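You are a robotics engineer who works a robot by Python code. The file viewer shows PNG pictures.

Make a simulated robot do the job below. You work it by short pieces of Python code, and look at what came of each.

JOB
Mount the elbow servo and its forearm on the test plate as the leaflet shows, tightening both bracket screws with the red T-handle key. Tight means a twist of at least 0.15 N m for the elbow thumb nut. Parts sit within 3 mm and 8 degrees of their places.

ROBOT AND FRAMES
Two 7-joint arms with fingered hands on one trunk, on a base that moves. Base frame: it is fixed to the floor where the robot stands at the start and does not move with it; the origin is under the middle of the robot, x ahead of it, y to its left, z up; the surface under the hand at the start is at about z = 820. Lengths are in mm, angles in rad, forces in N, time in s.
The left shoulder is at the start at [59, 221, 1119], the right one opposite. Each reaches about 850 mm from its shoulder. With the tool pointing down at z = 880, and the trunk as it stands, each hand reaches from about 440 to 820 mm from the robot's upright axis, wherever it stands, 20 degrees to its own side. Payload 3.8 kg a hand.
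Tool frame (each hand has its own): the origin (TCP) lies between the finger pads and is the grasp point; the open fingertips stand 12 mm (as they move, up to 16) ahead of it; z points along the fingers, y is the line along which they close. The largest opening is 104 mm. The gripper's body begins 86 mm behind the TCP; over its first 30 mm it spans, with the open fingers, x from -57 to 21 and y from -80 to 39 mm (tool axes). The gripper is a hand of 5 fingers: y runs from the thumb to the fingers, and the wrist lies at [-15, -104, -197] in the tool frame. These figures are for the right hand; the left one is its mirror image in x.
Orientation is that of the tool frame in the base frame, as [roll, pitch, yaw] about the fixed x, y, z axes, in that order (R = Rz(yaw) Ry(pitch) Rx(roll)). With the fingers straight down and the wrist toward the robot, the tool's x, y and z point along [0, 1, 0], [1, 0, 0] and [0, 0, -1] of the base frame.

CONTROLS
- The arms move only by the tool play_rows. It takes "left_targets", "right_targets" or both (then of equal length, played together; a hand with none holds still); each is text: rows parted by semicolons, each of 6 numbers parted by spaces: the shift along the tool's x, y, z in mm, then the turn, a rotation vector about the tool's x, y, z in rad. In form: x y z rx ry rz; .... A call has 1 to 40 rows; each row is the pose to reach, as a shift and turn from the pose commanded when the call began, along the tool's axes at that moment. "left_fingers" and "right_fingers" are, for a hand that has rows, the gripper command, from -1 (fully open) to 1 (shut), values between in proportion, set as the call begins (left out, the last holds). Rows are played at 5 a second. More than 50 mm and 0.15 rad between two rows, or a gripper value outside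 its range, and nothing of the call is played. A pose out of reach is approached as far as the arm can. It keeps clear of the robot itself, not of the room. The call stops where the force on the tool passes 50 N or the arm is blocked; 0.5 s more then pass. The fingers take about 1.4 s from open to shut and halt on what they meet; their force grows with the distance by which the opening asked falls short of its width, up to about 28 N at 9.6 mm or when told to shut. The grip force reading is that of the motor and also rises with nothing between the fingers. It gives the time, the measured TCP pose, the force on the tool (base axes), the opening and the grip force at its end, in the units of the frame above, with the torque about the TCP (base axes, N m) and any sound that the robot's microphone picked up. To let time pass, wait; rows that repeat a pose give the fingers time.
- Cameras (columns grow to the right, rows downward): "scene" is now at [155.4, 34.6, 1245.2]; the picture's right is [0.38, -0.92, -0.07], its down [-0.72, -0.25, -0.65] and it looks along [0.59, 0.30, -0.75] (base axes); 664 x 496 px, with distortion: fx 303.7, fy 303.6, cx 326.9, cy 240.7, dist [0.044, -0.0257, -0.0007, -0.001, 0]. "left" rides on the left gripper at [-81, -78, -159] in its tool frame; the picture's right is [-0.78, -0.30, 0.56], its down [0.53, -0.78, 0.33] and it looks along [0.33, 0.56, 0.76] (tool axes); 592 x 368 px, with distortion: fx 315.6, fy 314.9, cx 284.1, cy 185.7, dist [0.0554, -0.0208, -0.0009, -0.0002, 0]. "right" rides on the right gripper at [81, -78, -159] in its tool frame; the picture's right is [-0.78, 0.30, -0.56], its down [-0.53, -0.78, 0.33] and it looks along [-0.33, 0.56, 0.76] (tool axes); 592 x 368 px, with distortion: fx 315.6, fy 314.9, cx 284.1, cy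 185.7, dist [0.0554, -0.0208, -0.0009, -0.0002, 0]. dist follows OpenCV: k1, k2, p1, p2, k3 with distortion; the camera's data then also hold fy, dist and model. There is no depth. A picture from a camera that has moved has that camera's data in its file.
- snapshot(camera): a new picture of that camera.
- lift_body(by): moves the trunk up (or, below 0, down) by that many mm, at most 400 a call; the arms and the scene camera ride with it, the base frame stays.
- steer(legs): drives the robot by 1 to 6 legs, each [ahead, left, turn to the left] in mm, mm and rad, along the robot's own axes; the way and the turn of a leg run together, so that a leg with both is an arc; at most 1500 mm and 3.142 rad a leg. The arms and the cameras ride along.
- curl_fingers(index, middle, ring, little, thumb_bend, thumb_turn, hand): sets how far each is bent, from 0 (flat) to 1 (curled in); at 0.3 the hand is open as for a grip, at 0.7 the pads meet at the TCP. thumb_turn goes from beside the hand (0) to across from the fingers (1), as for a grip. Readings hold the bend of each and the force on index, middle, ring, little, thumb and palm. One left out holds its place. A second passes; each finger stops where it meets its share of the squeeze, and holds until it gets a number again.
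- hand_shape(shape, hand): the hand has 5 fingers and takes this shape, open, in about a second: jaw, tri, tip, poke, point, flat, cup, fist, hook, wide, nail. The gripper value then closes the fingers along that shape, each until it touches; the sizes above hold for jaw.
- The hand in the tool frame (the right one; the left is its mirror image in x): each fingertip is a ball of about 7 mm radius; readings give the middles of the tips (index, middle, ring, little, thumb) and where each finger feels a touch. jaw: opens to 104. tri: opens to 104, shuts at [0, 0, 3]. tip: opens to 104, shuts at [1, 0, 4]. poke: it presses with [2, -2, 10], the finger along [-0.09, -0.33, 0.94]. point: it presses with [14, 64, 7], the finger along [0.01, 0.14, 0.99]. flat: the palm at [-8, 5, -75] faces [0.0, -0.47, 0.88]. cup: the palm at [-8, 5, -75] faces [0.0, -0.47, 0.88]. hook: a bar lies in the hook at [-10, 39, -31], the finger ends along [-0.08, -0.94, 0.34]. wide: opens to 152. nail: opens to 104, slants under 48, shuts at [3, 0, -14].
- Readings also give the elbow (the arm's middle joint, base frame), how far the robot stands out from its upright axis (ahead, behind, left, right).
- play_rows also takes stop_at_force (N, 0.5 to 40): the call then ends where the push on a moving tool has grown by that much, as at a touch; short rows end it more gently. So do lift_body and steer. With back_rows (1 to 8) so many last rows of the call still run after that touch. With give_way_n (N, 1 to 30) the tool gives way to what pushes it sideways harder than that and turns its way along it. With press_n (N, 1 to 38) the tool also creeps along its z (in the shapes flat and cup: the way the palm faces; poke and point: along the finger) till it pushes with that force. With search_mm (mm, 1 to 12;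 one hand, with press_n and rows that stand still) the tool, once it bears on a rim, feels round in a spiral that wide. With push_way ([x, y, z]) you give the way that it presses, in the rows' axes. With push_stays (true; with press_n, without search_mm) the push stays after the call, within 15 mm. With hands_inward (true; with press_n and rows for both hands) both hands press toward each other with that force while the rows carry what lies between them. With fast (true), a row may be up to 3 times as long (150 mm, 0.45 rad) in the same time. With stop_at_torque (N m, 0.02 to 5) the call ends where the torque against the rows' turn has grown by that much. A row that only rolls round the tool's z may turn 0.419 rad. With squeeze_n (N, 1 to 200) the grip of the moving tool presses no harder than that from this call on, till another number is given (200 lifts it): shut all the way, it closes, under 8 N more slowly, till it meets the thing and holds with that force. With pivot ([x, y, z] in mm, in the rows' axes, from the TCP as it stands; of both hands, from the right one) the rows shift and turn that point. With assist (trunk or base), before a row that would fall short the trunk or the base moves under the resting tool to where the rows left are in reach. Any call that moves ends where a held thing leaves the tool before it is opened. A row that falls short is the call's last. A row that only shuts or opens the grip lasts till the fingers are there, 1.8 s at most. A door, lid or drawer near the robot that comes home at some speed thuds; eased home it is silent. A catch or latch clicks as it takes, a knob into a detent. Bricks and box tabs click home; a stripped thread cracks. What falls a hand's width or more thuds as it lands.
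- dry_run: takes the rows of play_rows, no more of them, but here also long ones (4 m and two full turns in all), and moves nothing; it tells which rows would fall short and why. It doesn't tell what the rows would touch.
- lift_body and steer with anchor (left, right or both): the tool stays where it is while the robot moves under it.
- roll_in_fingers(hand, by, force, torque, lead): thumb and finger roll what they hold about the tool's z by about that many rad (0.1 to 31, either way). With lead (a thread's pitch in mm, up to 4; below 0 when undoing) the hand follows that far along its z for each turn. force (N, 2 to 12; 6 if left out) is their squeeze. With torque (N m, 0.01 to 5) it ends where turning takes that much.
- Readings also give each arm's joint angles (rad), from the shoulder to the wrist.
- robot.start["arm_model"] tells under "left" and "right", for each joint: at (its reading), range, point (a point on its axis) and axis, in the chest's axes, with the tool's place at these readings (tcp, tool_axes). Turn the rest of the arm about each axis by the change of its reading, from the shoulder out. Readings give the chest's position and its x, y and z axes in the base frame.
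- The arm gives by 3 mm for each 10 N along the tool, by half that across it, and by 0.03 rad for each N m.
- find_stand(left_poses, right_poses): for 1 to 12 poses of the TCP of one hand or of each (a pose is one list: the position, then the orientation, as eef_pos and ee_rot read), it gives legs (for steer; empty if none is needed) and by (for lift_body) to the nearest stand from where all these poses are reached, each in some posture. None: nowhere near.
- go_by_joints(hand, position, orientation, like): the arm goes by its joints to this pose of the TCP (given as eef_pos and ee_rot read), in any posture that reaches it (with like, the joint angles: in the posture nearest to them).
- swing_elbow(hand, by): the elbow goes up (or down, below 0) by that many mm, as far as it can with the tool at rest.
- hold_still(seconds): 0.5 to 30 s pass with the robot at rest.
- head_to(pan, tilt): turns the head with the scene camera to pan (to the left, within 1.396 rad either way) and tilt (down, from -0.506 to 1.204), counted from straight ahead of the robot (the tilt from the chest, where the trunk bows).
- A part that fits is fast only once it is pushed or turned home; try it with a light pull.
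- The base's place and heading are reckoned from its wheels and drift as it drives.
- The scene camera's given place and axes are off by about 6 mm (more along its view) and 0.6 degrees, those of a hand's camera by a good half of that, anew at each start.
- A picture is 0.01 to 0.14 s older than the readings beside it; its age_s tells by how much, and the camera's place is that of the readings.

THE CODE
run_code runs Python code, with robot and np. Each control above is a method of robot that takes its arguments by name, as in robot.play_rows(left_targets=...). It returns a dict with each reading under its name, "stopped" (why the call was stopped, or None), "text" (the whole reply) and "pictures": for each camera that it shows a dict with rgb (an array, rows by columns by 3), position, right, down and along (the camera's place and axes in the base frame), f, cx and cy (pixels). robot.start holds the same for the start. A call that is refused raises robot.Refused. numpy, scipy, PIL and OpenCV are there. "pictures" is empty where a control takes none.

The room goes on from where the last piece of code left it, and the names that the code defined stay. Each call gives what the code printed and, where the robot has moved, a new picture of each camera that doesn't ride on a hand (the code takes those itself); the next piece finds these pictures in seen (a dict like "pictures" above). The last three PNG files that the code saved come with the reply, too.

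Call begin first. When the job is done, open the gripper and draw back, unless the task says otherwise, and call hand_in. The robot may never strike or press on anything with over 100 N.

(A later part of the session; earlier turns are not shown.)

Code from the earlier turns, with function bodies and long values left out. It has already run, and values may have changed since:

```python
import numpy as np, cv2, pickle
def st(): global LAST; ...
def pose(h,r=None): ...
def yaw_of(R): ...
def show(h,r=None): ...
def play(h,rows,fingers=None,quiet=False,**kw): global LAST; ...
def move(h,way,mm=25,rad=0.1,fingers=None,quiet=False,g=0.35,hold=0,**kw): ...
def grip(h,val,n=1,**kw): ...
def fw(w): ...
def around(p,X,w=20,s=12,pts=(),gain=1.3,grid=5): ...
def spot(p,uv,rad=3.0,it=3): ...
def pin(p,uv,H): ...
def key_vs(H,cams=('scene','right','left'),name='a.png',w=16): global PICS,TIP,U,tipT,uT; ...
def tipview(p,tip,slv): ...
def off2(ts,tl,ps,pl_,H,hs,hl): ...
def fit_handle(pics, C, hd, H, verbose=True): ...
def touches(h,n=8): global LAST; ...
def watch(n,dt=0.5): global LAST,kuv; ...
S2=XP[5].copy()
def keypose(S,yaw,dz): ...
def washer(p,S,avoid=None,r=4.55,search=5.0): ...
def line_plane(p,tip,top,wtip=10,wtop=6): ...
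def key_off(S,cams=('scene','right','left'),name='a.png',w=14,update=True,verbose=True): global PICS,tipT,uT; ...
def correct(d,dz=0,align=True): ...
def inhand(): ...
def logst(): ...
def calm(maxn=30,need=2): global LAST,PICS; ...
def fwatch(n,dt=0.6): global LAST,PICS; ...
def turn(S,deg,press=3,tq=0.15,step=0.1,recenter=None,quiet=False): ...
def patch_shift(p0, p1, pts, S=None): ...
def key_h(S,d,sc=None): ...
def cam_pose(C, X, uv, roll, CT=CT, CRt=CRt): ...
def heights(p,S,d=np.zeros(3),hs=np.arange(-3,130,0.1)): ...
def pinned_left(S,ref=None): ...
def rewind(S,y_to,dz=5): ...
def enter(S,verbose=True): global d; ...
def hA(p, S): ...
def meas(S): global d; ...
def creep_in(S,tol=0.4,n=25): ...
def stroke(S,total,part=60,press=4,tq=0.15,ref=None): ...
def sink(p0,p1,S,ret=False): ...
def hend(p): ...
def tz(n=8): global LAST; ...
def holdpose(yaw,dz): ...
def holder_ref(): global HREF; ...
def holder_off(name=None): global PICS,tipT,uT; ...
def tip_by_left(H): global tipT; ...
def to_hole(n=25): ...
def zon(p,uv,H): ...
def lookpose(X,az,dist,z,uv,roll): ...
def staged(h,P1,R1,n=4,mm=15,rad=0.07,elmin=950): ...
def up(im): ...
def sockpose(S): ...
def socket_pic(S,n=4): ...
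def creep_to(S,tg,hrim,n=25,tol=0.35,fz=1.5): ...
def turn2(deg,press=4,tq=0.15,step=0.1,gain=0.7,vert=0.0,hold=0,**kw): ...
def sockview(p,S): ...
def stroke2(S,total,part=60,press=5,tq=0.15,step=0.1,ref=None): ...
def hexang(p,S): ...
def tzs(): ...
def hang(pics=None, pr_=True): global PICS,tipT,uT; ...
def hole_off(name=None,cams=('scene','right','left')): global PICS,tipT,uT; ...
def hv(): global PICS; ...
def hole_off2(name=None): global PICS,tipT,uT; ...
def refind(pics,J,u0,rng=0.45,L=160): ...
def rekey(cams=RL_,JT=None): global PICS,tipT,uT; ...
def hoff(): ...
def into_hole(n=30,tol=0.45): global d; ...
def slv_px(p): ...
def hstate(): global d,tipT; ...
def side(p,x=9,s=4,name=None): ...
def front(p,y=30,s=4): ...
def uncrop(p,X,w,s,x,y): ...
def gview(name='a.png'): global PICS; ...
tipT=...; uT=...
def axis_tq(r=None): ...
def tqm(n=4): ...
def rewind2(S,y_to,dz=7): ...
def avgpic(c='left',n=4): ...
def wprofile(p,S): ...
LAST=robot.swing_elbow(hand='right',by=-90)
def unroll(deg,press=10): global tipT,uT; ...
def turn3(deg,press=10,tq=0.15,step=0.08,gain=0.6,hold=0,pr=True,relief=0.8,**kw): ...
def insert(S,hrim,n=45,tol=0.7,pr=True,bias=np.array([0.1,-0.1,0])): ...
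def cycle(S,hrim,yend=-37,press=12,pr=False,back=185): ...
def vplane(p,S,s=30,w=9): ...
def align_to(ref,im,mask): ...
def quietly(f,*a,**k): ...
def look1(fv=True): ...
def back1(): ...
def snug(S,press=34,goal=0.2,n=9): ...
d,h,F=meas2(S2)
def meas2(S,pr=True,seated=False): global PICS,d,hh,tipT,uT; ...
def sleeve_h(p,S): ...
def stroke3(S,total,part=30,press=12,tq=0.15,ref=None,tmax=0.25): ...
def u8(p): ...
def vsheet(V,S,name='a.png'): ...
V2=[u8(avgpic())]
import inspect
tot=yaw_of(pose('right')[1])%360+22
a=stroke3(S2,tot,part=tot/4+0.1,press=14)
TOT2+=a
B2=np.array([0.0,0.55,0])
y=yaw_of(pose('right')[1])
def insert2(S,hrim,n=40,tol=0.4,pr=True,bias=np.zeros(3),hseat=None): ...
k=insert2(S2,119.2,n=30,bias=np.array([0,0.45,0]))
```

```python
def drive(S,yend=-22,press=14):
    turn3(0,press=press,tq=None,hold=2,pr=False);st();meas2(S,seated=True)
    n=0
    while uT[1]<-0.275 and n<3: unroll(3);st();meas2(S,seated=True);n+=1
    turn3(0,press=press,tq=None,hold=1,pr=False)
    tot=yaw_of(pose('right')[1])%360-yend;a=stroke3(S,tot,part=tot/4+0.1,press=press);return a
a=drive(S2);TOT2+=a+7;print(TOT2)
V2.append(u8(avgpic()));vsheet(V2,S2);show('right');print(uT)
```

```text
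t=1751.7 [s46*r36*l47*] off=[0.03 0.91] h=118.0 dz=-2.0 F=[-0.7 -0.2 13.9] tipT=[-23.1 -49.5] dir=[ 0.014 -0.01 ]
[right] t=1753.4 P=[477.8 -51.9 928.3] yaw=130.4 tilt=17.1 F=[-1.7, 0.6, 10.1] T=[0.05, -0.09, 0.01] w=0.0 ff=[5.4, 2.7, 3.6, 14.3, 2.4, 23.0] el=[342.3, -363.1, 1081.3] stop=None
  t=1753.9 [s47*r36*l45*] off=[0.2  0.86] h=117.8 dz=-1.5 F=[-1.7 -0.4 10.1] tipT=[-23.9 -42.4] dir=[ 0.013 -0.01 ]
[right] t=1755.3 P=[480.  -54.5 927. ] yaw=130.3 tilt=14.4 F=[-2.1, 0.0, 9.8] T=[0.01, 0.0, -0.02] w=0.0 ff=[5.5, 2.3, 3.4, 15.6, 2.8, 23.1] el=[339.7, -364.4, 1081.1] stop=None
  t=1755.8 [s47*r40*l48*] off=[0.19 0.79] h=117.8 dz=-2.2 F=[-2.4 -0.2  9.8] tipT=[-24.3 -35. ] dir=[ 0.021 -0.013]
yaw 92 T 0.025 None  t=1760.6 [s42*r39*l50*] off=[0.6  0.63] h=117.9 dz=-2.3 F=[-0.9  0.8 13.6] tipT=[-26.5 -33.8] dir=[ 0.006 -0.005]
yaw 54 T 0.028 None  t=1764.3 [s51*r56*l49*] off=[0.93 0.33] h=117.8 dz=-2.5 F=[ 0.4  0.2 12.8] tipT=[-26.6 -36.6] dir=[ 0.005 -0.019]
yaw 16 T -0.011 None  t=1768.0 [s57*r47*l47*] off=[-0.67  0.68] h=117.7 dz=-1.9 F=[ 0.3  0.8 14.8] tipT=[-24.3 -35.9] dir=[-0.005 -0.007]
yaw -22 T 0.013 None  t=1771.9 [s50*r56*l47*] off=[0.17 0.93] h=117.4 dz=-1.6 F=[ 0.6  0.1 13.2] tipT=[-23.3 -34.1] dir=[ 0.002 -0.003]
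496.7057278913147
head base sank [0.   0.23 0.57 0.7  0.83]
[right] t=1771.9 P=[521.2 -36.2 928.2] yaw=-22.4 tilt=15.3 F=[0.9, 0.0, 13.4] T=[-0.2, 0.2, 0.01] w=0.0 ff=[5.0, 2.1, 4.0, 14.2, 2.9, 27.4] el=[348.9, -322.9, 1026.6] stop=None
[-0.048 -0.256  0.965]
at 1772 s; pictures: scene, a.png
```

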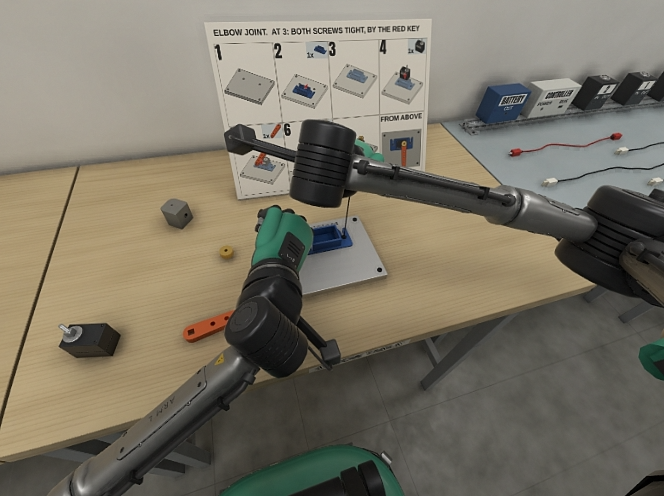

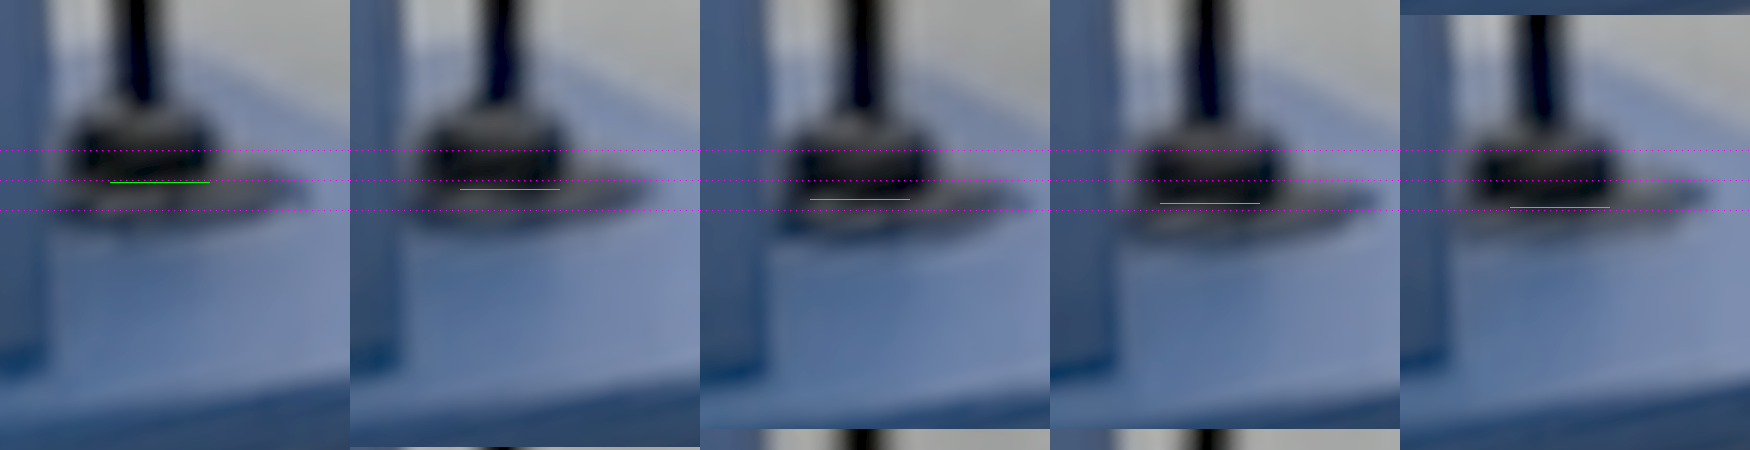

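```python
y=yaw_of(pose('right')[1]);rewind2(S2,y+162)
k=insert2(S2,119.1,n=30,bias=np.array([0.05,0.8,0]),hseat=118.3);print(k);show('right')
```

```text
[right] t=1780.9 P=[485.4 -58.1 930.3] yaw=139.7 tilt=15.5 F=[-1.4, -0.4, -0.1] T=[0.03, 0.01, 0.0] w=0.0 ff=[4.8, 2.4, 3.8, 15.0, 2.5, 17.1] el=[355.7, -335.0, 1069.5] stop=None
  t=1781.4 [s52*r36*l45*] off=[6.98 0.89] h=117.6 dz=0.4 F=[ 0.2  0.3 -0.2] tipT=[-27.8 -38.7] dir=[ 0.022 -0.025]
  t=1782.3 [s51*r39*l47*] off=[7.3  1.53] h=119.8 dz=2.9 F=[-0.2 -0.2  0. ] tipT=[-25.1 -40.2] dir=[ 0.023 -0.025]
  t=1783.7 [s51*r37*l51*] off=[7.43 1.42] h=123.6 dz=6.9 F=[ 0.3  0.5 -0.2] tipT=[-26.3 -39. ] dir=[ 0.024 -0.025]
  t=1785.1 [s54*r40*l46*] off=[4.39 0.66] h=124.9 dz=6.4 F=[ 0.1 -0.  -0.2] tipT=[-26.8 -40.4] dir=[-0.005  0.003]
  t=1786.3 [s52*r39*l48*] off=[1.03 0.85] h=122.6 dz=3.9 F=[ 0.2  0.4 -0.4] tipT=[-26.  -39.9] dir=[-0.004  0.003]
  t=1787.2 [s52*r38*l48*] off=[1.29 0.89] h=122.1 dz=3.4 F=[ 0.1 -0.2 -0. ] tipT=[-26.1 -39.9] dir=[-0.004  0.003]
  t=1788.2 [s52*r40*l50*] off=[0.46 0.89] h=121.7 dz=2.4 F=[-0.   0.2  0. ] tipT=[-26.9 -39.9] dir=[-0.004  0.003]
  t=1789.0 [s52*r39*l49*] off=[0.5  0.89] h=121.9 dz=2.5 F=[-0.2  0.1 -0.2] tipT=[-26.9 -39.9] dir=[-0.003  0.003]
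  t=1790.0 [s52*r38*l48*] off=[-0.31  0.88] h=122.5 dz=2.5 F=[-0.4  0.  -0.2] tipT=[-26.7 -39.4] dir=[-0.004  0.004]
  t=1791.2 [s51*r38*l50*] off=[0.08 0.82] h=119.1 dz=0.1 F=[-0.2 -0.3  0.2] tipT=[-26.6 -39.7] dir=[-0.004  0.003]
  t=1792.1 [s52*r39*l51*] off=[0.11 0.85] h=119.1 dz=0.2 F=[-0.2  0.2  0.7] tipT=[-26.5 -39.4] dir=[-0.005  0.003]
  t=1793.3 [s51*r40*l49*] off=[0.14 0.78] h=119.3 dz=0.1 F=[ 0.4 -0.5  3.2] tipT=[-26.5 -40. ] dir=[-0.     0.004]
  t=1794.7 [s49*r34*l48*] off=[0.2  0.38] h=119.1 dz=-0.1 F=[-0.   0.6  3. ] tipT=[-26.3 -40.1] dir=[-0.001  0.005]
  t=1796.3 [s47*r34*l49*] off=[0.26 0.41] h=119.1 dz=-0.6 F=[0.3 0.2 2.7] tipT=[-27.  -40.9] dir=[0.002 0.005]
  t=1797.4 [s42*r34*l48*] off=[ 1.04 -1.29] h=119.5 dz=1.6 F=[-0.1  0.2 -0.3] tipT=[-26.9 -40.2] dir=[ 0.002 -0.003]
  t=1798.3 [s43*r33*l47*] off=[ 1.4  -1.17] h=121.2 dz=2.8 F=[ 0.2  0.5 -0.3] tipT=[-26. -42.] dir=[ 0.003 -0.003]
  t=1799.3 [s45*r34*l48*] off=[ 0.61 -0.22] h=122.0 dz=2.4 F=[-0.1  0.3 -0.4] tipT=[-25.3 -41.8] dir=[ 0.004 -0.005]
  t=1800.1 [s48*r34*l50*] off=[ 0.57 -0.26] h=122.0 dz=2.4 F=[ 0.5  0.2 -0.3] tipT=[-25.2 -41.8] dir=[ 0.003 -0.004]
  t=1801.1 [s47*r37*l45*] off=[-0.14  0.74] h=121.8 dz=2.2 F=[0.1 0.3 0. ] tipT=[-27.1 -42.7] dir=[ 0.003 -0.006]
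  t=1802.4 [s47*r35*l45*] off=[-0.75  0.82] h=119.5 dz=-0.3 F=[-0.1 -0.2  1.4] tipT=[-26.5 -42.4] dir=[ 0.002 -0.007]
  t=1803.4 [s48*r35*l47*] off=[-0.29  0.79] h=120.7 dz=1.0 F=[-0.1  0.  -0.7] tipT=[-27.8 -42.6] dir=[ 0.002 -0.007]
  t=1804.4 [s46*r37*l44*] off=[-0.06  0.84] h=118.4 dz=-1.1 F=[-0.2  0.1 -0.3] tipT=[-26.2 -41.7] dir=[ 0.003 -0.007]
  t=1805.3 [s47*r35*l46*] off=[0.1  0.76] h=117.8 dz=-1.6 F=[ 0.3 -0.2 -0.4] tipT=[-26.5 -41.6] dir=[ 0.003 -0.007]
  t=1806.5 [s46*r34*l46*] off=[0.16 0.87] h=117.5 dz=-1.6 F=[1.  0.2 2.7] tipT=[-25.  -41.6] dir=[ 0.008 -0.007]
23
[right] t=1806.5 P=[478.8 -51.3 928.5] yaw=125.9 tilt=17.7 F=[-0.7, 0.3, 3.1] T=[0.0, -0.11, 0.01] w=0.0 ff=[4.8, 2.5, 3.9, 13.6, 2.3, 17.0] el=[328.0, -372.9, 1063.0] stop=None
at 1806 s; pictures: scene
```

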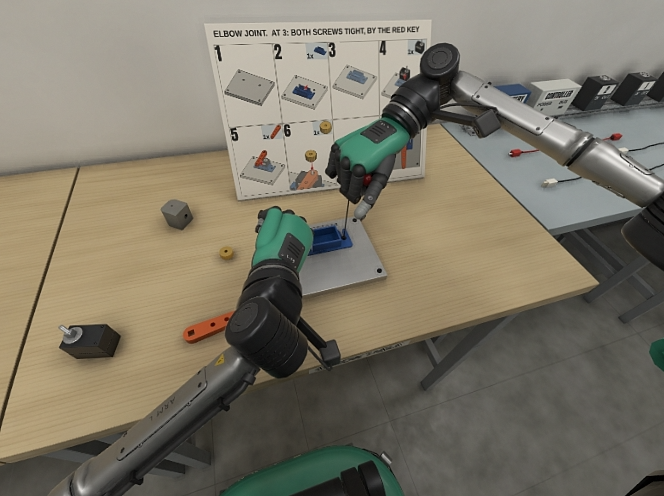

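```python
a=drive(S2);TOT2+=a;print(TOT2)
V2.append(u8(avgpic()));vsheet(V2[1:],S2);show('right');print(uT)
```

```text
t=1808.3 [s45*r37*l45*] off=[0.24 0.81] h=117.9 dz=-1.8 F=[-0.8 -0.3 13. ] tipT=[-24.7 -41.2] dir=[ 0.007 -0.007]
[right] t=1810.0 P=[481.3 -54.5 928.4] yaw=126.1 tilt=14.8 F=[-1.8, -0.5, 10.5] T=[0.0, -0.1, -0.02] w=0.0 ff=[5.1, 1.8, 3.1, 13.1, 3.0, 21.6] el=[333.0, -366.9, 1063.5] stop=None
  t=1810.5 [s47*r32*l47*] off=[0.2  0.86] h=117.8 dz=-1.3 F=[-1.4 -0.1 10. ] tipT=[-25.4 -33.2] dir=[ 0.005 -0.009]
yaw 89 T 0.012 None  t=1815.2 [s46*r37*l48*] off=[0.7  0.68] h=118.0 dz=-3.2 F=[-0.2  0.2 14.3] tipT=[-25.7 -33.7] dir=[ 0.009 -0.005]
yaw 52 T 0.019 None  t=1819.0 [s52*r56*l48*] off=[1.08 0.34] h=118.2 dz=-2.6 F=[ 0.2  0.6 14.6] tipT=[-26.3 -33.2] dir=[-0.    -0.009]
yaw 15 T 0.011 None  t=1822.7 [s57*r48*l44*] off=[-0.66  0.74] h=117.9 dz=-0.6 F=[ 0.2 -0.1 13.1] tipT=[-25.7 -33.5] dir=[-0.002 -0.009]
yaw -23 T 0.012 None  t=1826.7 [s50*r54*l44*] off=[0.08 0.83] h=117.7 dz=-1.8 F=[-0.1 -0.3 13.6] tipT=[-25.5 -31.6] dir=[-0.    -0.007]
645.0475148896
head base sank [0.   0.23 0.47 0.5  0.83]
[right] t=1826.7 P=[521.1 -34.  927.8] yaw=-22.5 tilt=14.3 F=[0.7, -0.3, 12.8] T=[-0.29, 0.25, 0.01] w=0.0 ff=[4.4, 1.3, 3.7, 11.3, 3.4, 24.8] el=[337.7, -315.7, 1001.4] stop=None
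[-0.053 -0.241  0.969]
at 1827 s; pictures: scene, a.png
```

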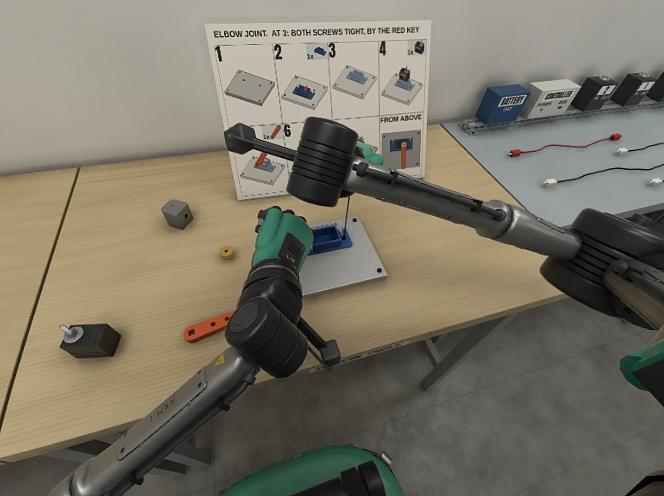

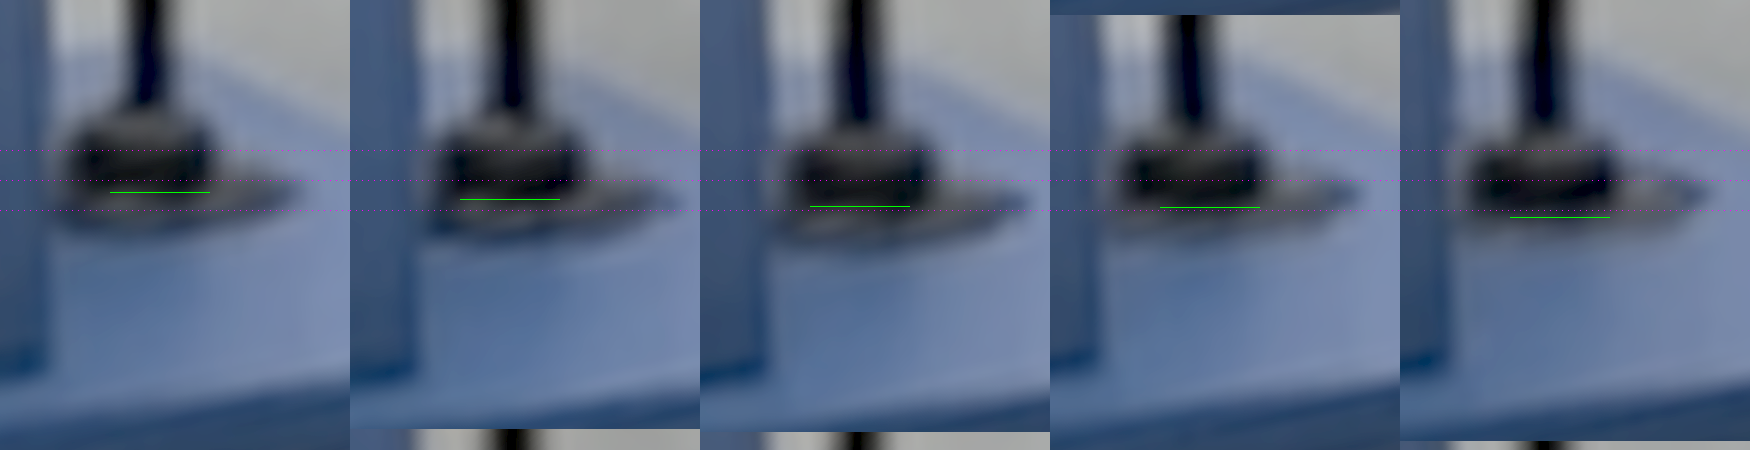

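```python
y=yaw_of(pose('right')[1]);rewind2(S2,y+160,dz=12)
k=insert2(S2,118.9,n=30,bias=np.array([0.05,0.8,0]),hseat=118.15);print(k);show('right')
```

```text
[right] t=1836.1 P=[483.  -60.3 936. ] yaw=137.4 tilt=13.8 F=[0.4, 0.0, -0.1] T=[0.01, 0.03, 0.02] w=0.0 ff=[5.5, 1.5, 3.8, 11.3, 3.5, 13.1] el=[350.1, -339.3, 1060.7] stop=None
  t=1836.6 [s52*r42*l46*] off=[2.43 0.63] h=124.7 dz=6.6 F=[-0.1  0.3 -0.4] tipT=[-27.6 -31.8] dir=[ 0.016 -0.013]
  t=1837.7 [s50*r44*l46*] off=[0.98 1.6 ] h=120.9 dz=3.1 F=[ 0.  -0.2 -0.5] tipT=[-26.7 -31.7] dir=[ 0.015 -0.005]
  t=1838.5 [s51*r45*l46*] off=[0.96 1.71] h=120.8 dz=3.1 F=[ 0.   0.2 -0.2] tipT=[-26.7 -31.6] dir=[ 0.015 -0.005]
  t=1839.5 [s52*r38*l48*] off=[0.15 0.65] h=120.5 dz=1.0 F=[ 0.4 -0.  -0.2] tipT=[-26.7 -31.7] dir=[ 0.016 -0.004]
  t=1840.5 [s52*r39*l47*] off=[0.35 0.69] h=119.1 dz=0.0 F=[ 0.1  0.  -0.3] tipT=[-27.9 -32.4] dir=[ 0.016 -0.004]
  t=1841.3 [s51*r38*l47*] off=[0.34 0.7 ] h=119.3 dz=-0.0 F=[-0.1 -0.   1.2] tipT=[-27.8 -32.1] dir=[ 0.015 -0.004]
  t=1842.5 [s52*r38*l48*] off=[0.48 0.67] h=118.8 dz=-0.2 F=[0.1 0.1 4.3] tipT=[-27.9 -32.7] dir=[ 0.021 -0.005]
  t=1843.9 [s49*r34*l47*] off=[0.97 0.43] h=118.7 dz=0.3 F=[ 0.1 -0.1  3.1] tipT=[-28.4 -32.7] dir=[ 0.025 -0.01 ]
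  t=1844.9 [s43*r34*l48*] off=[ 1.22 -1.42] h=119.8 dz=1.3 F=[-0.1  0.2  0.1] tipT=[-27.3 -33. ] dir=[ 0.024 -0.013]
  t=1845.9 [s50*r36*l46*] off=[0.39 0.75] h=119.7 dz=1.1 F=[ 0.2  0.1 -0.9] tipT=[-26.9 -33.9] dir=[ 0.023 -0.016]
  t=1846.9 [s48*r35*l46*] off=[-0.19  0.97] h=118.3 dz=0.2 F=[-0.3  0.3 -0.3] tipT=[-27.4 -32.5] dir=[ 0.025 -0.014]
  t=1848.0 [s49*r34*l45*] off=[-0.19  0.88] h=117.6 dz=-1.0 F=[0.2 0.3 2.6] tipT=[-27.  -33.2] dir=[ 0.021 -0.015]
11
[right] t=1848.0 P=[478.8 -56.8 928.4] yaw=130.6 tilt=14.0 F=[1.0, -1.0, 3.2] T=[0.03, -0.12, 0.01] w=0.0 ff=[3.8, 1.3, 2.3, 3.5, 2.6, 7.6] el=[338.9, -357.5, 1054.5] stop=None
at 1848 s; pictures: scene
```

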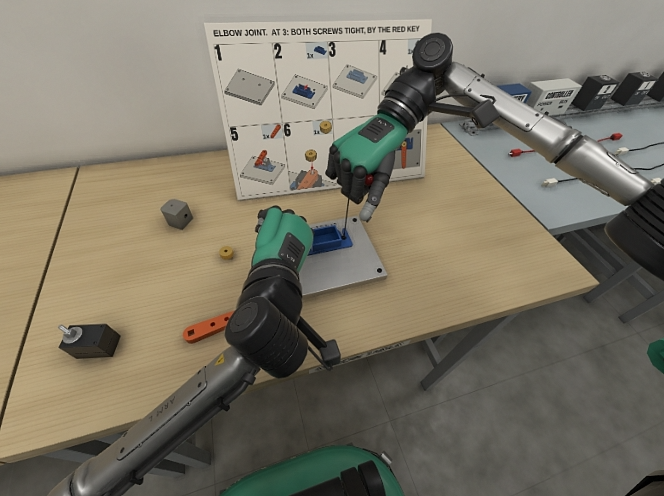

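```python
turn3(0,press=14,tq=None,hold=2,pr=False);st();meas2(S2,seated=True);show('right');print(LAST['text'])
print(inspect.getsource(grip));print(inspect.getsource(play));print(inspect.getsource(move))
```

```text
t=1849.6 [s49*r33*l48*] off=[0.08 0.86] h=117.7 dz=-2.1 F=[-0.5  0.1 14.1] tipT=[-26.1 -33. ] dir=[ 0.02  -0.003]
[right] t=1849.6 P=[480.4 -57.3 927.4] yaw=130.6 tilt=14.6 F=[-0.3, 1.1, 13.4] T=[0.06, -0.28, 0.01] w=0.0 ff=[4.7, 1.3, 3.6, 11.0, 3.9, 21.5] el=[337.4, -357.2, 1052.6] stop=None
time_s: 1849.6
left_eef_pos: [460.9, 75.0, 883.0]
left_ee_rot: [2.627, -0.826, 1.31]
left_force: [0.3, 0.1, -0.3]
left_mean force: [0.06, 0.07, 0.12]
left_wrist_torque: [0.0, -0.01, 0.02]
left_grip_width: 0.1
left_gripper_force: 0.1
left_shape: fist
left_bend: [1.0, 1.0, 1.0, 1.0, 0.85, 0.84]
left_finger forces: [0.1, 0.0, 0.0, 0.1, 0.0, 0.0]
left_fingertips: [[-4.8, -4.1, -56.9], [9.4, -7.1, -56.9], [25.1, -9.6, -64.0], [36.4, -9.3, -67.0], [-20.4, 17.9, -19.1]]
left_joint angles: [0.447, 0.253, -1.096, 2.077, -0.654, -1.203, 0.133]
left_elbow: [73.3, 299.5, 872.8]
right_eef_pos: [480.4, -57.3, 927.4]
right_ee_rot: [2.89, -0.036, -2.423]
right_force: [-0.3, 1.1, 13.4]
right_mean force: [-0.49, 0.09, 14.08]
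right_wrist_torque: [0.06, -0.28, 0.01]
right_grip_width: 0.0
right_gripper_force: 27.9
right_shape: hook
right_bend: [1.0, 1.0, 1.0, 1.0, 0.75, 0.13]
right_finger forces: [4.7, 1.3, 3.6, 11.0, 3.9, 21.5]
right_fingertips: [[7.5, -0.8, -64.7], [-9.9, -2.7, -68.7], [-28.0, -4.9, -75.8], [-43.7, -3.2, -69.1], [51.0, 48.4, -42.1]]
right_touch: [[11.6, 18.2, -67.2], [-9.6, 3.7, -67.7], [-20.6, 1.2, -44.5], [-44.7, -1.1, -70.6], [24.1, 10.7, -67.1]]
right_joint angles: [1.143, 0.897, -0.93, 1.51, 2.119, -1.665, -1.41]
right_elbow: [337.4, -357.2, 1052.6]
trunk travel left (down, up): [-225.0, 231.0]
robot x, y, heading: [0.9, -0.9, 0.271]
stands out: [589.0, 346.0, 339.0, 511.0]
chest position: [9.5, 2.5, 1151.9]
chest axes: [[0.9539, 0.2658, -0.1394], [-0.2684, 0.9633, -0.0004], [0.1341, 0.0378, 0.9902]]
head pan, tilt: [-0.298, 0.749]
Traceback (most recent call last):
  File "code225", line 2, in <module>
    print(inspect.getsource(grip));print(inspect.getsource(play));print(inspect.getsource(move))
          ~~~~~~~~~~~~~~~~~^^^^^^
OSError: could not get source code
at 1850 s; pictures: scene
```

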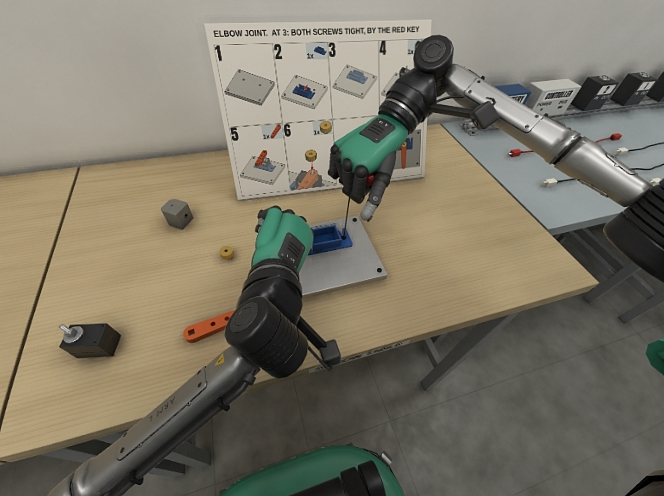

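```python
a=drive(S2);TOT2+=a;print(TOT2)
V2.append(u8(avgpic()));vsheet(V2[2:],S2);show('right');print(uT)
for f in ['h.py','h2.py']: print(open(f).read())
```

```text
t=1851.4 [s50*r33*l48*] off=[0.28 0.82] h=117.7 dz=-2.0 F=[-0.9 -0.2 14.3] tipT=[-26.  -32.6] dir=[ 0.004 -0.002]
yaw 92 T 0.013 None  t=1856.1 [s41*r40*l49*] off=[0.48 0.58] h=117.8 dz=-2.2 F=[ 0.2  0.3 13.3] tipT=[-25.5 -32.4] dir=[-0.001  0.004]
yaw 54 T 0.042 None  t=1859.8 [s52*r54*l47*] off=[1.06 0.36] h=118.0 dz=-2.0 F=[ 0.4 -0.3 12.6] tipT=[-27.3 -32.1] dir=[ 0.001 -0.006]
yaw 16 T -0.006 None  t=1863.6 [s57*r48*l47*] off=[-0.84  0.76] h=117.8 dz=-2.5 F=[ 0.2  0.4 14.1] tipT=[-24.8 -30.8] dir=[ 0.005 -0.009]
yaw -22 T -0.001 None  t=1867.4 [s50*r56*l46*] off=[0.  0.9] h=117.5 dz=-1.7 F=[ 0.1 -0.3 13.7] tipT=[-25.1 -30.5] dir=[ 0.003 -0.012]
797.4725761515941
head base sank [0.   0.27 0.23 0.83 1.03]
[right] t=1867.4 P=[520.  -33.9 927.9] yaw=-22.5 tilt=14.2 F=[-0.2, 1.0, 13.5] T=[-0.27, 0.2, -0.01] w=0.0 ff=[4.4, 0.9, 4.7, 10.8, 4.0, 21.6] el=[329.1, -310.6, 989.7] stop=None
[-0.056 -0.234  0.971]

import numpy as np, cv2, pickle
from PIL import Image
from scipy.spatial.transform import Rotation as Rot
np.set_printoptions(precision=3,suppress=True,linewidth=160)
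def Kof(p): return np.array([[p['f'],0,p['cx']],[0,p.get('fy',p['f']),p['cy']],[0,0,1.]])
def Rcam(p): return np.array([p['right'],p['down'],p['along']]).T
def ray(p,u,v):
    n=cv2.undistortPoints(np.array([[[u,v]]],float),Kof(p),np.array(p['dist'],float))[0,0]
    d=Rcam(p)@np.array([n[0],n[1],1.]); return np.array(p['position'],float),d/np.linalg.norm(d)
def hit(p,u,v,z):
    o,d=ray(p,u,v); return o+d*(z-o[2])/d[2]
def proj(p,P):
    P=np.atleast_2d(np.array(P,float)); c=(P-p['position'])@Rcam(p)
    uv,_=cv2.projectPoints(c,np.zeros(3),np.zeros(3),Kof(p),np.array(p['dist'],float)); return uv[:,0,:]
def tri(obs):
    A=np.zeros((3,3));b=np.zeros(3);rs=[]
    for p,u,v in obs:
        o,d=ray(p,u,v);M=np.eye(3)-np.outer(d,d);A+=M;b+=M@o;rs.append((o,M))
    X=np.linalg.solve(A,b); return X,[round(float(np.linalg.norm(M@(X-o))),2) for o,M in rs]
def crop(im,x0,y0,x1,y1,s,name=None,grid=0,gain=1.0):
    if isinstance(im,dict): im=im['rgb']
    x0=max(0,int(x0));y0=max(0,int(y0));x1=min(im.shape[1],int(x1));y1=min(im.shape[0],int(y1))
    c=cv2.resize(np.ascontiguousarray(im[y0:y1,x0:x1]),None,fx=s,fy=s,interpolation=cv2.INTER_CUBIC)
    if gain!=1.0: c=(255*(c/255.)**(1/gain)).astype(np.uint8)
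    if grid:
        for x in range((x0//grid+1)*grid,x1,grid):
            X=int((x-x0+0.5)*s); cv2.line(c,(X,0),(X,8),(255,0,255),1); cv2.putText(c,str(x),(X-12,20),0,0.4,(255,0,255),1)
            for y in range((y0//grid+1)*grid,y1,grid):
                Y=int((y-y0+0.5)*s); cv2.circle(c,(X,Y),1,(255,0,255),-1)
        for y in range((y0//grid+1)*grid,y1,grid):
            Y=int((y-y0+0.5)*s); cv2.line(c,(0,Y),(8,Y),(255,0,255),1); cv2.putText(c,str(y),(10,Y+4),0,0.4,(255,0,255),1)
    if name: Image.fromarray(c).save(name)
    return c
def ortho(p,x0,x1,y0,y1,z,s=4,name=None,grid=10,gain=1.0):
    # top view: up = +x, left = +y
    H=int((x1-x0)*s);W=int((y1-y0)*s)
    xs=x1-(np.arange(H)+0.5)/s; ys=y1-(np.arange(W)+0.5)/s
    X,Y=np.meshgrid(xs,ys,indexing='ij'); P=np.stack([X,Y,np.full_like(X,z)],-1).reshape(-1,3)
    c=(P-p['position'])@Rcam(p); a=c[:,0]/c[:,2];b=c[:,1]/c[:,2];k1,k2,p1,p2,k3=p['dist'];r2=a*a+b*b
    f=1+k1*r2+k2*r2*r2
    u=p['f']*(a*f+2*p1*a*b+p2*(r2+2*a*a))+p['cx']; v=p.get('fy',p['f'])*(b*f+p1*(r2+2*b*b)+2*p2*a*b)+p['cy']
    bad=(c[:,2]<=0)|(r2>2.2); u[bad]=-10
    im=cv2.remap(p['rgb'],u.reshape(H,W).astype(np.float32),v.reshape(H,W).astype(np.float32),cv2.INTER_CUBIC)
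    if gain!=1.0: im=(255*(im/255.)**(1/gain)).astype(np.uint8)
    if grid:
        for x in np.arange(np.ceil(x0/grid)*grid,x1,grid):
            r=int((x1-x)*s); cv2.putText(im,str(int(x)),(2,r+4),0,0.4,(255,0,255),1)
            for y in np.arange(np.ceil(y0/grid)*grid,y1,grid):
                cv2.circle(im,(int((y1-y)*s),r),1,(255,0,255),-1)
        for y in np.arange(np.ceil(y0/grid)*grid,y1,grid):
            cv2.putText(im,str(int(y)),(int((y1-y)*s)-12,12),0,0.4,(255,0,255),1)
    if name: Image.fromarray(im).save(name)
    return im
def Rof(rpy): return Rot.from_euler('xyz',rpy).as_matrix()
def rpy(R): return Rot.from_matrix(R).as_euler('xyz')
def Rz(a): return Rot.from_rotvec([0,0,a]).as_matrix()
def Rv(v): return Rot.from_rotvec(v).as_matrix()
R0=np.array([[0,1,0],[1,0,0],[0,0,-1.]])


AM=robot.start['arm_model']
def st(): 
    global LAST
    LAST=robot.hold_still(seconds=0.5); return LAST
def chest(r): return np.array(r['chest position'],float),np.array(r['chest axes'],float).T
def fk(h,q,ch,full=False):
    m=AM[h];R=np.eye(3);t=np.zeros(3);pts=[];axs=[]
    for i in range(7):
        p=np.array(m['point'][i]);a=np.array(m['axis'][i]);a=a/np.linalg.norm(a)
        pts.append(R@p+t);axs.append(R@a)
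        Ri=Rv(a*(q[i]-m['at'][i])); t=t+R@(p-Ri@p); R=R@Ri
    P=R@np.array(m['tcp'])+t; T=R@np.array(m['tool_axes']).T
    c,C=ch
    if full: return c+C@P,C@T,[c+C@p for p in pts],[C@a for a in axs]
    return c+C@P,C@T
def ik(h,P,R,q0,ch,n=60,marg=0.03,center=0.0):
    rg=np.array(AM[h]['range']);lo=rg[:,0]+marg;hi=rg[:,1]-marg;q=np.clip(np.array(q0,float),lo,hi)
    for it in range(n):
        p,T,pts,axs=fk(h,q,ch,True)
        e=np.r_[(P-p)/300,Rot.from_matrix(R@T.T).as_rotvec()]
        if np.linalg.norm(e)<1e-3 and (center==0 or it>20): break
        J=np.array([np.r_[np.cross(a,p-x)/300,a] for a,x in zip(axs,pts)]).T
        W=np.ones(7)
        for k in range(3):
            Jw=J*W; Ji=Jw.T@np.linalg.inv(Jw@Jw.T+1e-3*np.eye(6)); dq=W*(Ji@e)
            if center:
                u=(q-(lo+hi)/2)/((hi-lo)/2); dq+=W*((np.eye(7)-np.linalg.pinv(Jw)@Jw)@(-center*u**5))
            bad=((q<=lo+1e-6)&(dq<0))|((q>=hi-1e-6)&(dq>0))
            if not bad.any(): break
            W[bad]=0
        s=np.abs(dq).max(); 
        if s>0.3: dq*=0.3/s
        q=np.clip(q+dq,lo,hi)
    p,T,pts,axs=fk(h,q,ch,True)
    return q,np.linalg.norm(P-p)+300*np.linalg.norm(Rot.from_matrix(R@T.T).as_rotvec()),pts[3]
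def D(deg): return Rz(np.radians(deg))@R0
at 1867 s; pictures: scene, a.png
```

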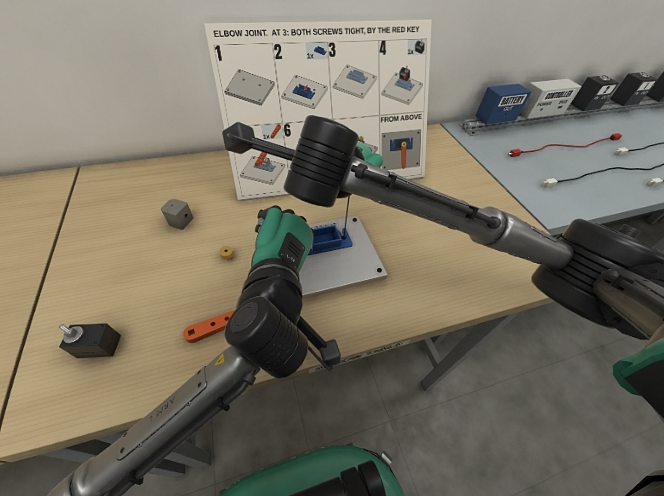

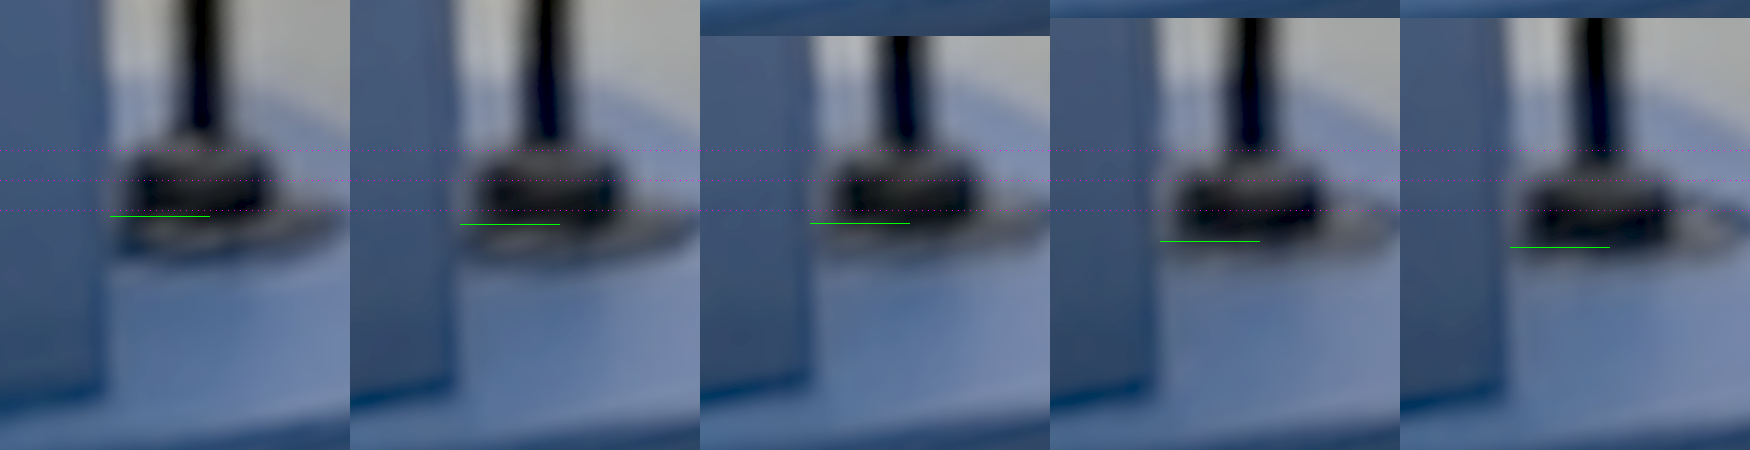

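```python
y=yaw_of(pose('right')[1]);rewind2(S2,y+153,dz=12)
k=insert2(S2,118.7,n=30,bias=np.array([0.05,0.8,0]),hseat=118.0);print(k);show('right')
```

```text
[right] t=1876.5 P=[482.7 -56.5 937.1] yaw=130.7 tilt=14.2 F=[0.3, 0.7, -0.3] T=[-0.01, -0.01, -0.01] w=0.0 ff=[4.1, 0.8, 5.3, 10.2, 3.6, 9.6] el=[339.6, -353.3, 1055.6] stop=None
  t=1877.0 [s50*r36*l46*] off=[1.58 2.19] h=123.9 dz=7.3 F=[ 0.1 -0.2 -0.7] tipT=[-27.2 -31. ] dir=[ 0.008 -0.01 ]
  t=1878.2 [s51*r35*l47*] off=[-0.17  1.79] h=121.3 dz=2.9 F=[ 0.   0.2 -0.8] tipT=[-28.6 -30.1] dir=[ 0.009 -0.009]
  t=1879.3 [s50*r35*l47*] off=[0.21 0.81] h=121.3 dz=3.9 F=[ 0.   0.  -0.3] tipT=[-27.7 -30.2] dir=[ 0.008 -0.006]
  t=1880.5 [s50*r34*l45*] off=[0.65 0.74] h=118.7 dz=0.5 F=[-0.4 -0.1  0.7] tipT=[-27.  -30.6] dir=[ 0.008 -0.008]
  t=1881.7 [s50*r35*l45*] off=[0.9 0.8] h=118.5 dz=0.7 F=[-0.2 -0.4  3.2] tipT=[-27.2 -31.5] dir=[ 0.009 -0.013]
  t=1882.8 [s46*r34*l48*] off=[ 2.65 -1.32] h=118.5 dz=1.0 F=[-0.3  0.3 -0.3] tipT=[-26.8 -33.9] dir=[ 0.018 -0.021]
  t=1883.8 [s47*r32*l48*] off=[ 2.39 -1.17] h=121.0 dz=3.4 F=[ 0.2 -0.1 -0.2] tipT=[-27.4 -33.3] dir=[ 0.017 -0.02 ]
  t=1884.8 [s50*r34*l46*] off=[1.2  0.38] h=121.7 dz=3.9 F=[-0.2 -0.1 -0.2] tipT=[-27.3 -33.8] dir=[ 0.017 -0.022]
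  t=1885.8 [s49*r36*l45*] off=[0.39 0.38] h=121.7 dz=3.4 F=[-0.3 -0.  -0.1] tipT=[-27.4 -32.6] dir=[ 0.016 -0.021]
  t=1886.6 [s50*r35*l45*] off=[0.4  0.36] h=121.7 dz=3.4 F=[ 0.1  0.1 -0.4] tipT=[-27.4 -32.6] dir=[ 0.016 -0.021]
  t=1887.6 [s49*r35*l46*] off=[-0.39  0.4 ] h=121.5 dz=2.8 F=[-0.2  0.3 -0.4] tipT=[-26.7 -32.2] dir=[ 0.017 -0.022]
  t=1888.4 [s50*r34*l44*] off=[-0.39  0.42] h=121.5 dz=2.8 F=[0.3 0.3 0.3] tipT=[-26.7 -32.2] dir=[ 0.017 -0.021]
  t=1889.3 [s50*r34*l45*] off=[-0.1   1.42] h=122.1 dz=3.5 F=[-0.1 -0.2 -0.3] tipT=[-26.9 -33.8] dir=[ 0.017 -0.022]
  t=1890.1 [s49*r34*l44*] off=[-0.1   1.37] h=122.0 dz=3.5 F=[-0.1 -0.  -0.2] tipT=[-26.9 -33.7] dir=[ 0.017 -0.022]
  t=1890.9 [s50*r34*l43*] off=[-0.11  1.37] h=122.1 dz=3.5 F=[-0.1  0.1 -0.3] tipT=[-26.9 -33.8] dir=[ 0.017 -0.022]
  t=1891.8 [s50*r34*l45*] off=[0.11 0.31] h=121.4 dz=3.1 F=[ 0.2 -0.4 -0.6] tipT=[-27.4 -33.1] dir=[ 0.016 -0.021]
  t=1892.6 [s50*r36*l45*] off=[0.07 0.38] h=121.6 dz=3.1 F=[ 0.   0.2 -0.4] tipT=[-27.4 -33.1] dir=[ 0.016 -0.021]
  t=1893.6 [s49*r34*l46*] off=[0.28 0.34] h=121.8 dz=4.0 F=[-0.1 -0.  -0.3] tipT=[-26.  -33.2] dir=[ 0.018 -0.022]
  t=1894.4 [s50*r33*l47*] off=[0.25 0.36] h=121.9 dz=4.0 F=[ 0.1 -0.3 -0.7] tipT=[-26.1 -33.3] dir=[ 0.018 -0.022]
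  t=1895.2 [s50*r33*l45*] off=[0.24 0.34] h=121.9 dz=4.0 F=[-0.3  0.1 -0.3] tipT=[-26.  -33.2] dir=[ 0.018 -0.022]
  t=1896.1 [s50*r34*l48*] off=[-0.2   1.47] h=121.3 dz=2.9 F=[ 0.  -0.  -0.2] tipT=[-27.8 -32.8] dir=[ 0.018 -0.022]
  t=1897.1 [s50*r34*l46*] off=[-0.03  0.36] h=121.9 dz=3.5 F=[0.4 0.4 0.5] tipT=[-27.6 -33.4] dir=[ 0.015 -0.021]
  t=1897.9 [s50*r34*l47*] off=[-0.03  0.43] h=121.8 dz=3.5 F=[ 0.4  0.2 -0.5] tipT=[-27.7 -33.5] dir=[ 0.015 -0.02 ]
  t=1899.0 [s50*r35*l47*] off=[0.27 0.4 ] h=118.6 dz=0.3 F=[0.1 0.1 0.1] tipT=[-27.5 -33.4] dir=[ 0.017 -0.021]
  t=1899.9 [s49*r34*l48*] off=[0.49 0.54] h=118.5 dz=0.2 F=[-0.1 -0.4  3.1] tipT=[-25.8 -35. ] dir=[ 0.019 -0.028]
  t=1901.5 [s46*r36*l47*] off=[1.11 0.12] h=118.5 dz=-0.4 F=[0.4 0.2 2.1] tipT=[-25.3 -34.1] dir=[ 0.017 -0.028]
  t=1902.7 [s32*r37*l48*] off=[ 3.53 -4.98] h=118.2 dz=1.4 F=[ 0.1 -0.1 -0.1] tipT=[-25.4 -39.8] dir=[ 0.031 -0.054]
  t=1903.7 [s38*r32*l47*] off=[ 3.25 -5.16] h=121.1 dz=4.4 F=[-0.2 -0.1 -0.2] tipT=[-25.8 -38.2] dir=[ 0.031 -0.054]
  t=1905.0 [s36*r38*l50*] off=[ 3.13 -5.41] h=124.9 dz=8.3 F=[-0.2 -0.6  0.2] tipT=[-24.4 -39. ] dir=[ 0.031 -0.055]
  t=1906.6 [s49*r38*l48*] off=[ 1.88 -0.87] h=125.3 dz=7.4 F=[-0.1  0.  -0.2] tipT=[-25.3 -38.8] dir=[-0.008  0.002]
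None
[right] t=1907.4 P=[480.  -52.6 932.9] yaw=123.5 tilt=17.8 F=[0.1, 0.4, -0.5] T=[-0.01, 0.0, -0.01] w=0.0 ff=[4.7, 1.8, 3.9, 9.7, 3.2, 7.2] el=[330.2, -366.8, 1052.6] stop=None
at 1907 s; pictures: scene
```

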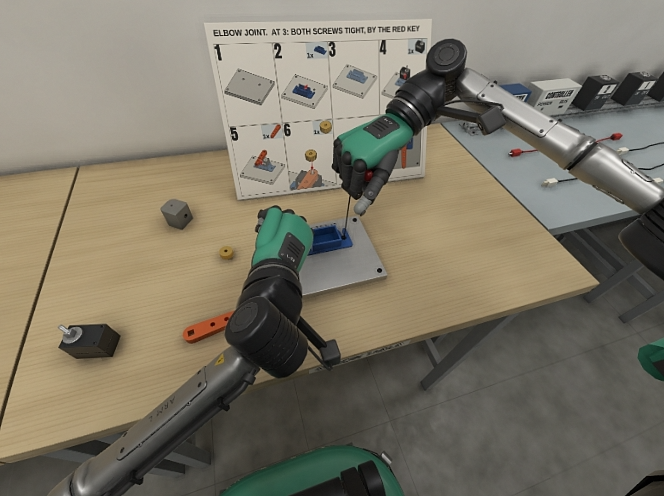

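```python
k=insert2(S2,118.6,n=30,bias=np.array([-0.25,0.95,0]),hseat=117.95,tol=0.42);print(k);show('right')
```

```text
t=1907.9 [s49*r37*l48*] off=[-0.05  0.3 ] h=121.7 dz=2.4 F=[ 0.3  0.3 -0.5] tipT=[-25.6 -39.6] dir=[-0.006 -0.   ]
  t=1908.7 [s49*r38*l50*] off=[0.02 0.3 ] h=121.6 dz=2.4 F=[ 0.2 -0.3 -0.3] tipT=[-25.7 -39.5] dir=[-0.006 -0.001]
  t=1909.5 [s49*r37*l50*] off=[-0.    0.29] h=121.7 dz=2.4 F=[ 0.1 -0.3  0. ] tipT=[-25.7 -39.5] dir=[-0.006 -0.001]
  t=1910.7 [s47*r40*l45*] off=[0.54 1.18] h=121.6 dz=4.4 F=[ 0.3 -0.   0.2] tipT=[-25.8 -38.9] dir=[-0.008 -0.002]
  t=1911.6 [s49*r38*l47*] off=[-0.28  0.17] h=121.2 dz=2.7 F=[ 0.1 -0.3 -0.1] tipT=[-26.  -39.6] dir=[-0.006 -0.001]
  t=1912.4 [s46*r40*l45*] off=[-0.23  0.18] h=121.3 dz=2.8 F=[-0.1  0.  -0.1] tipT=[-26.  -39.7] dir=[-0.006 -0.001]
  t=1913.3 [s48*r42*l46*] off=[-0.08  1.25] h=121.8 dz=4.2 F=[ 0.3 -0.1 -0.2] tipT=[-25.9 -40.4] dir=[-0.007 -0.002]
  t=1914.7 [s47*r38*l44*] off=[-0.33  1.25] h=119.2 dz=-0.4 F=[-0.3 -0.2  0.7] tipT=[-23.8 -39.2] dir=[-0.009 -0.002]
  t=1915.8 [s48*r38*l45*] off=[-0.3   1.19] h=119.1 dz=1.0 F=[-0.2 -0.3  3.4] tipT=[-24.9 -39.6] dir=[-0.008 -0.006]
  t=1917.4 [s35*r39*l45*] off=[0.32 0.85] h=117.3 dz=-0.6 F=[ 0.2 -0.3  3. ] tipT=[-24.9 -39. ] dir=[-0.007 -0.005]
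9
[right] t=1917.4 P=[480.8 -49.2 929.9] yaw=116.8 tilt=17.5 F=[0.1, 0.3, 2.3] T=[0.03, -0.03, -0.02] w=0.0 ff=[5.0, 2.1, 3.5, 10.7, 3.1, 7.4] el=[314.0, -382.5, 1051.7] stop=None
at 1917 s; pictures: scene
```

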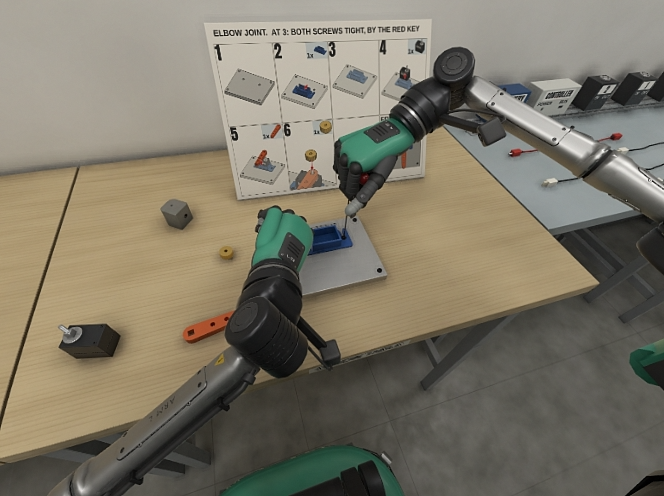

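```python
turn3(0,press=14,tq=None,hold=2,pr=False);st();meas2(S2,seated=True)
if uT[1]<-0.275: unroll(3);st();meas2(S2,seated=True)
turn3(0,press=22,tq=None,hold=3,pr=False);st();meas2(S2,seated=True)
y0=yaw_of(pose('right')[1])
for i in range(8):
    if yaw_of(pose('right')[1])<-8: break
    r=turn3(17,press=22,tq=0.2,pr=False);T=tqm(4)
    print(round(yaw_of(pose('right')[1]),1),axis_tq(r),T,r['stopped'],LAST['right_finger forces'],end='');meas2(S2,seated=True)
    if r['stopped'] or T>0.05 or np.linalg.norm(d)>1.8: break
TOT2+=y0-yaw_of(pose('right')[1]);print(TOT2)
V2.append(u8(avgpic()));vsheet(V2[3:],S2);show('right');print(uT)
```

```text
t=1919.0 [s35*r36*l45*] off=[0.39 0.83] h=117.2 dz=-2.2 F=[-1.6 -0.1 13.3] tipT=[-24.4 -40.5] dir=[ 0.005 -0.002]
[right] t=1920.5 P=[481.3 -51.9 929. ] yaw=116.8 tilt=14.8 F=[-1.6, -0.1, 8.4] T=[0.0, -0.03, -0.01] w=0.0 ff=[5.0, 1.9, 3.7, 13.3, 3.4, 10.4] el=[315.4, -385.1, 1053.8] stop=None
  t=1921.0 [s33*r38*l45*] off=[0.4  0.81] h=117.0 dz=-0.8 F=[-1.6 -0.3  8.2] tipT=[-25.3 -32.3] dir=[ 0.004 -0.007]
  t=1923.1 [s32*r35*l44*] off=[0.43 0.73] h=117.7 dz=-1.7 F=[-1.6 -0.1 21.8] tipT=[-25.1 -34.3] dir=[ 0.017 -0.003]
99.9 0.086 0.01 None [4.8, 1.9, 3.4, 11.4, 3.5, 20.7]  t=1926.3 [s38*r47*l47*] off=[0.57 0.75] h=117.8 dz=-2.2 F=[-1.6  0.6 22.4] tipT=[-25.3 -34.5] dir=[ 0.011 -0.005]
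82.6 0.036 0.017 None [4.9, 2.0, 3.6, 11.5, 3.6, 21.6]  t=1929.7 [s49*r45*l44*] off=[0.84 0.78] h=117.7 dz=-1.4 F=[-1.   0.9 21.2] tipT=[-26.7 -33.7] dir=[ 0.011 -0.008]
65.8 -0.027 -0.001 None [5.2, 2.0, 4.1, 11.4, 3.5, 23.4]  t=1932.9 [s54*r53*l43*] off=[0.89 0.42] h=117.7 dz=-1.8 F=[-0.4 -0.1 21.8] tipT=[-27.4 -34.3] dir=[ 0.008 -0.017]
49.0 0.013 0.043 None [5.1, 2.1, 4.6, 11.5, 3.7, 23.0]  t=1936.2 [s52*r57*l48*] off=[0.99 0.53] h=118.0 dz=-0.9 F=[ 0.5 -0.5 20.8] tipT=[-27.  -34.6] dir=[-0.006 -0.01 ]
31.9 -0.007 0.026 None [5.4, 2.0, 4.5, 11.6, 3.6, 23.9]  t=1939.5 [s33*r56*l46*] off=[0.1  0.65] h=118.0 dz=-0.3 F=[ 0.4 -0.6 21.8] tipT=[-27.5 -34.2] dir=[-0.003 -0.007]
14.8 0.06 0.011 None [5.4, 2.2, 4.6, 12.4, 3.7, 24.6]  t=1942.8 [s57*r51*l37*] off=[-0.59  0.92] h=117.7 dz=-0.7 F=[-0.1  0.8 22.2] tipT=[-24.7 -32.7] dir=[ 0.016 -0.007]
-2.5 0.059 0.012 None [5.4, 2.3, 4.8, 12.5, 3.8, 25.9]  t=1946.1 [s42*r53*l44*] off=[-0.08  0.74] h=117.5 dz=-1.3 F=[ 0.5  0.1 23.4] tipT=[-27.  -31.2] dir=[ 0.009 -0.008]
-19.4 0.036 0.02 None [5.3, 2.3, 4.8, 14.7, 3.8, 26.4]  t=1949.4 [s38*r56*l50*] off=[0.21 0.94] h=117.4 dz=-2.6 F=[ 0.5  0.6 22.6] tipT=[-26.9 -32.2] dir=[0.001 0.001]
933.9865928535942
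head base sank [ 0.   -0.13  0.57  0.67  0.5 ]
[right] t=1949.4 P=[520.9 -33.5 927.7] yaw=-19.4 tilt=14.4 F=[0.9, -0.3, 21.9] T=[-0.36, 0.32, 0.04] w=0.0 ff=[5.3, 2.3, 4.8, 14.7, 3.8, 26.4] el=[323.5, -319.7, 986.1] stop=None
[-0.064 -0.239  0.969]
at 1949 s; pictures: scene, a.png
```

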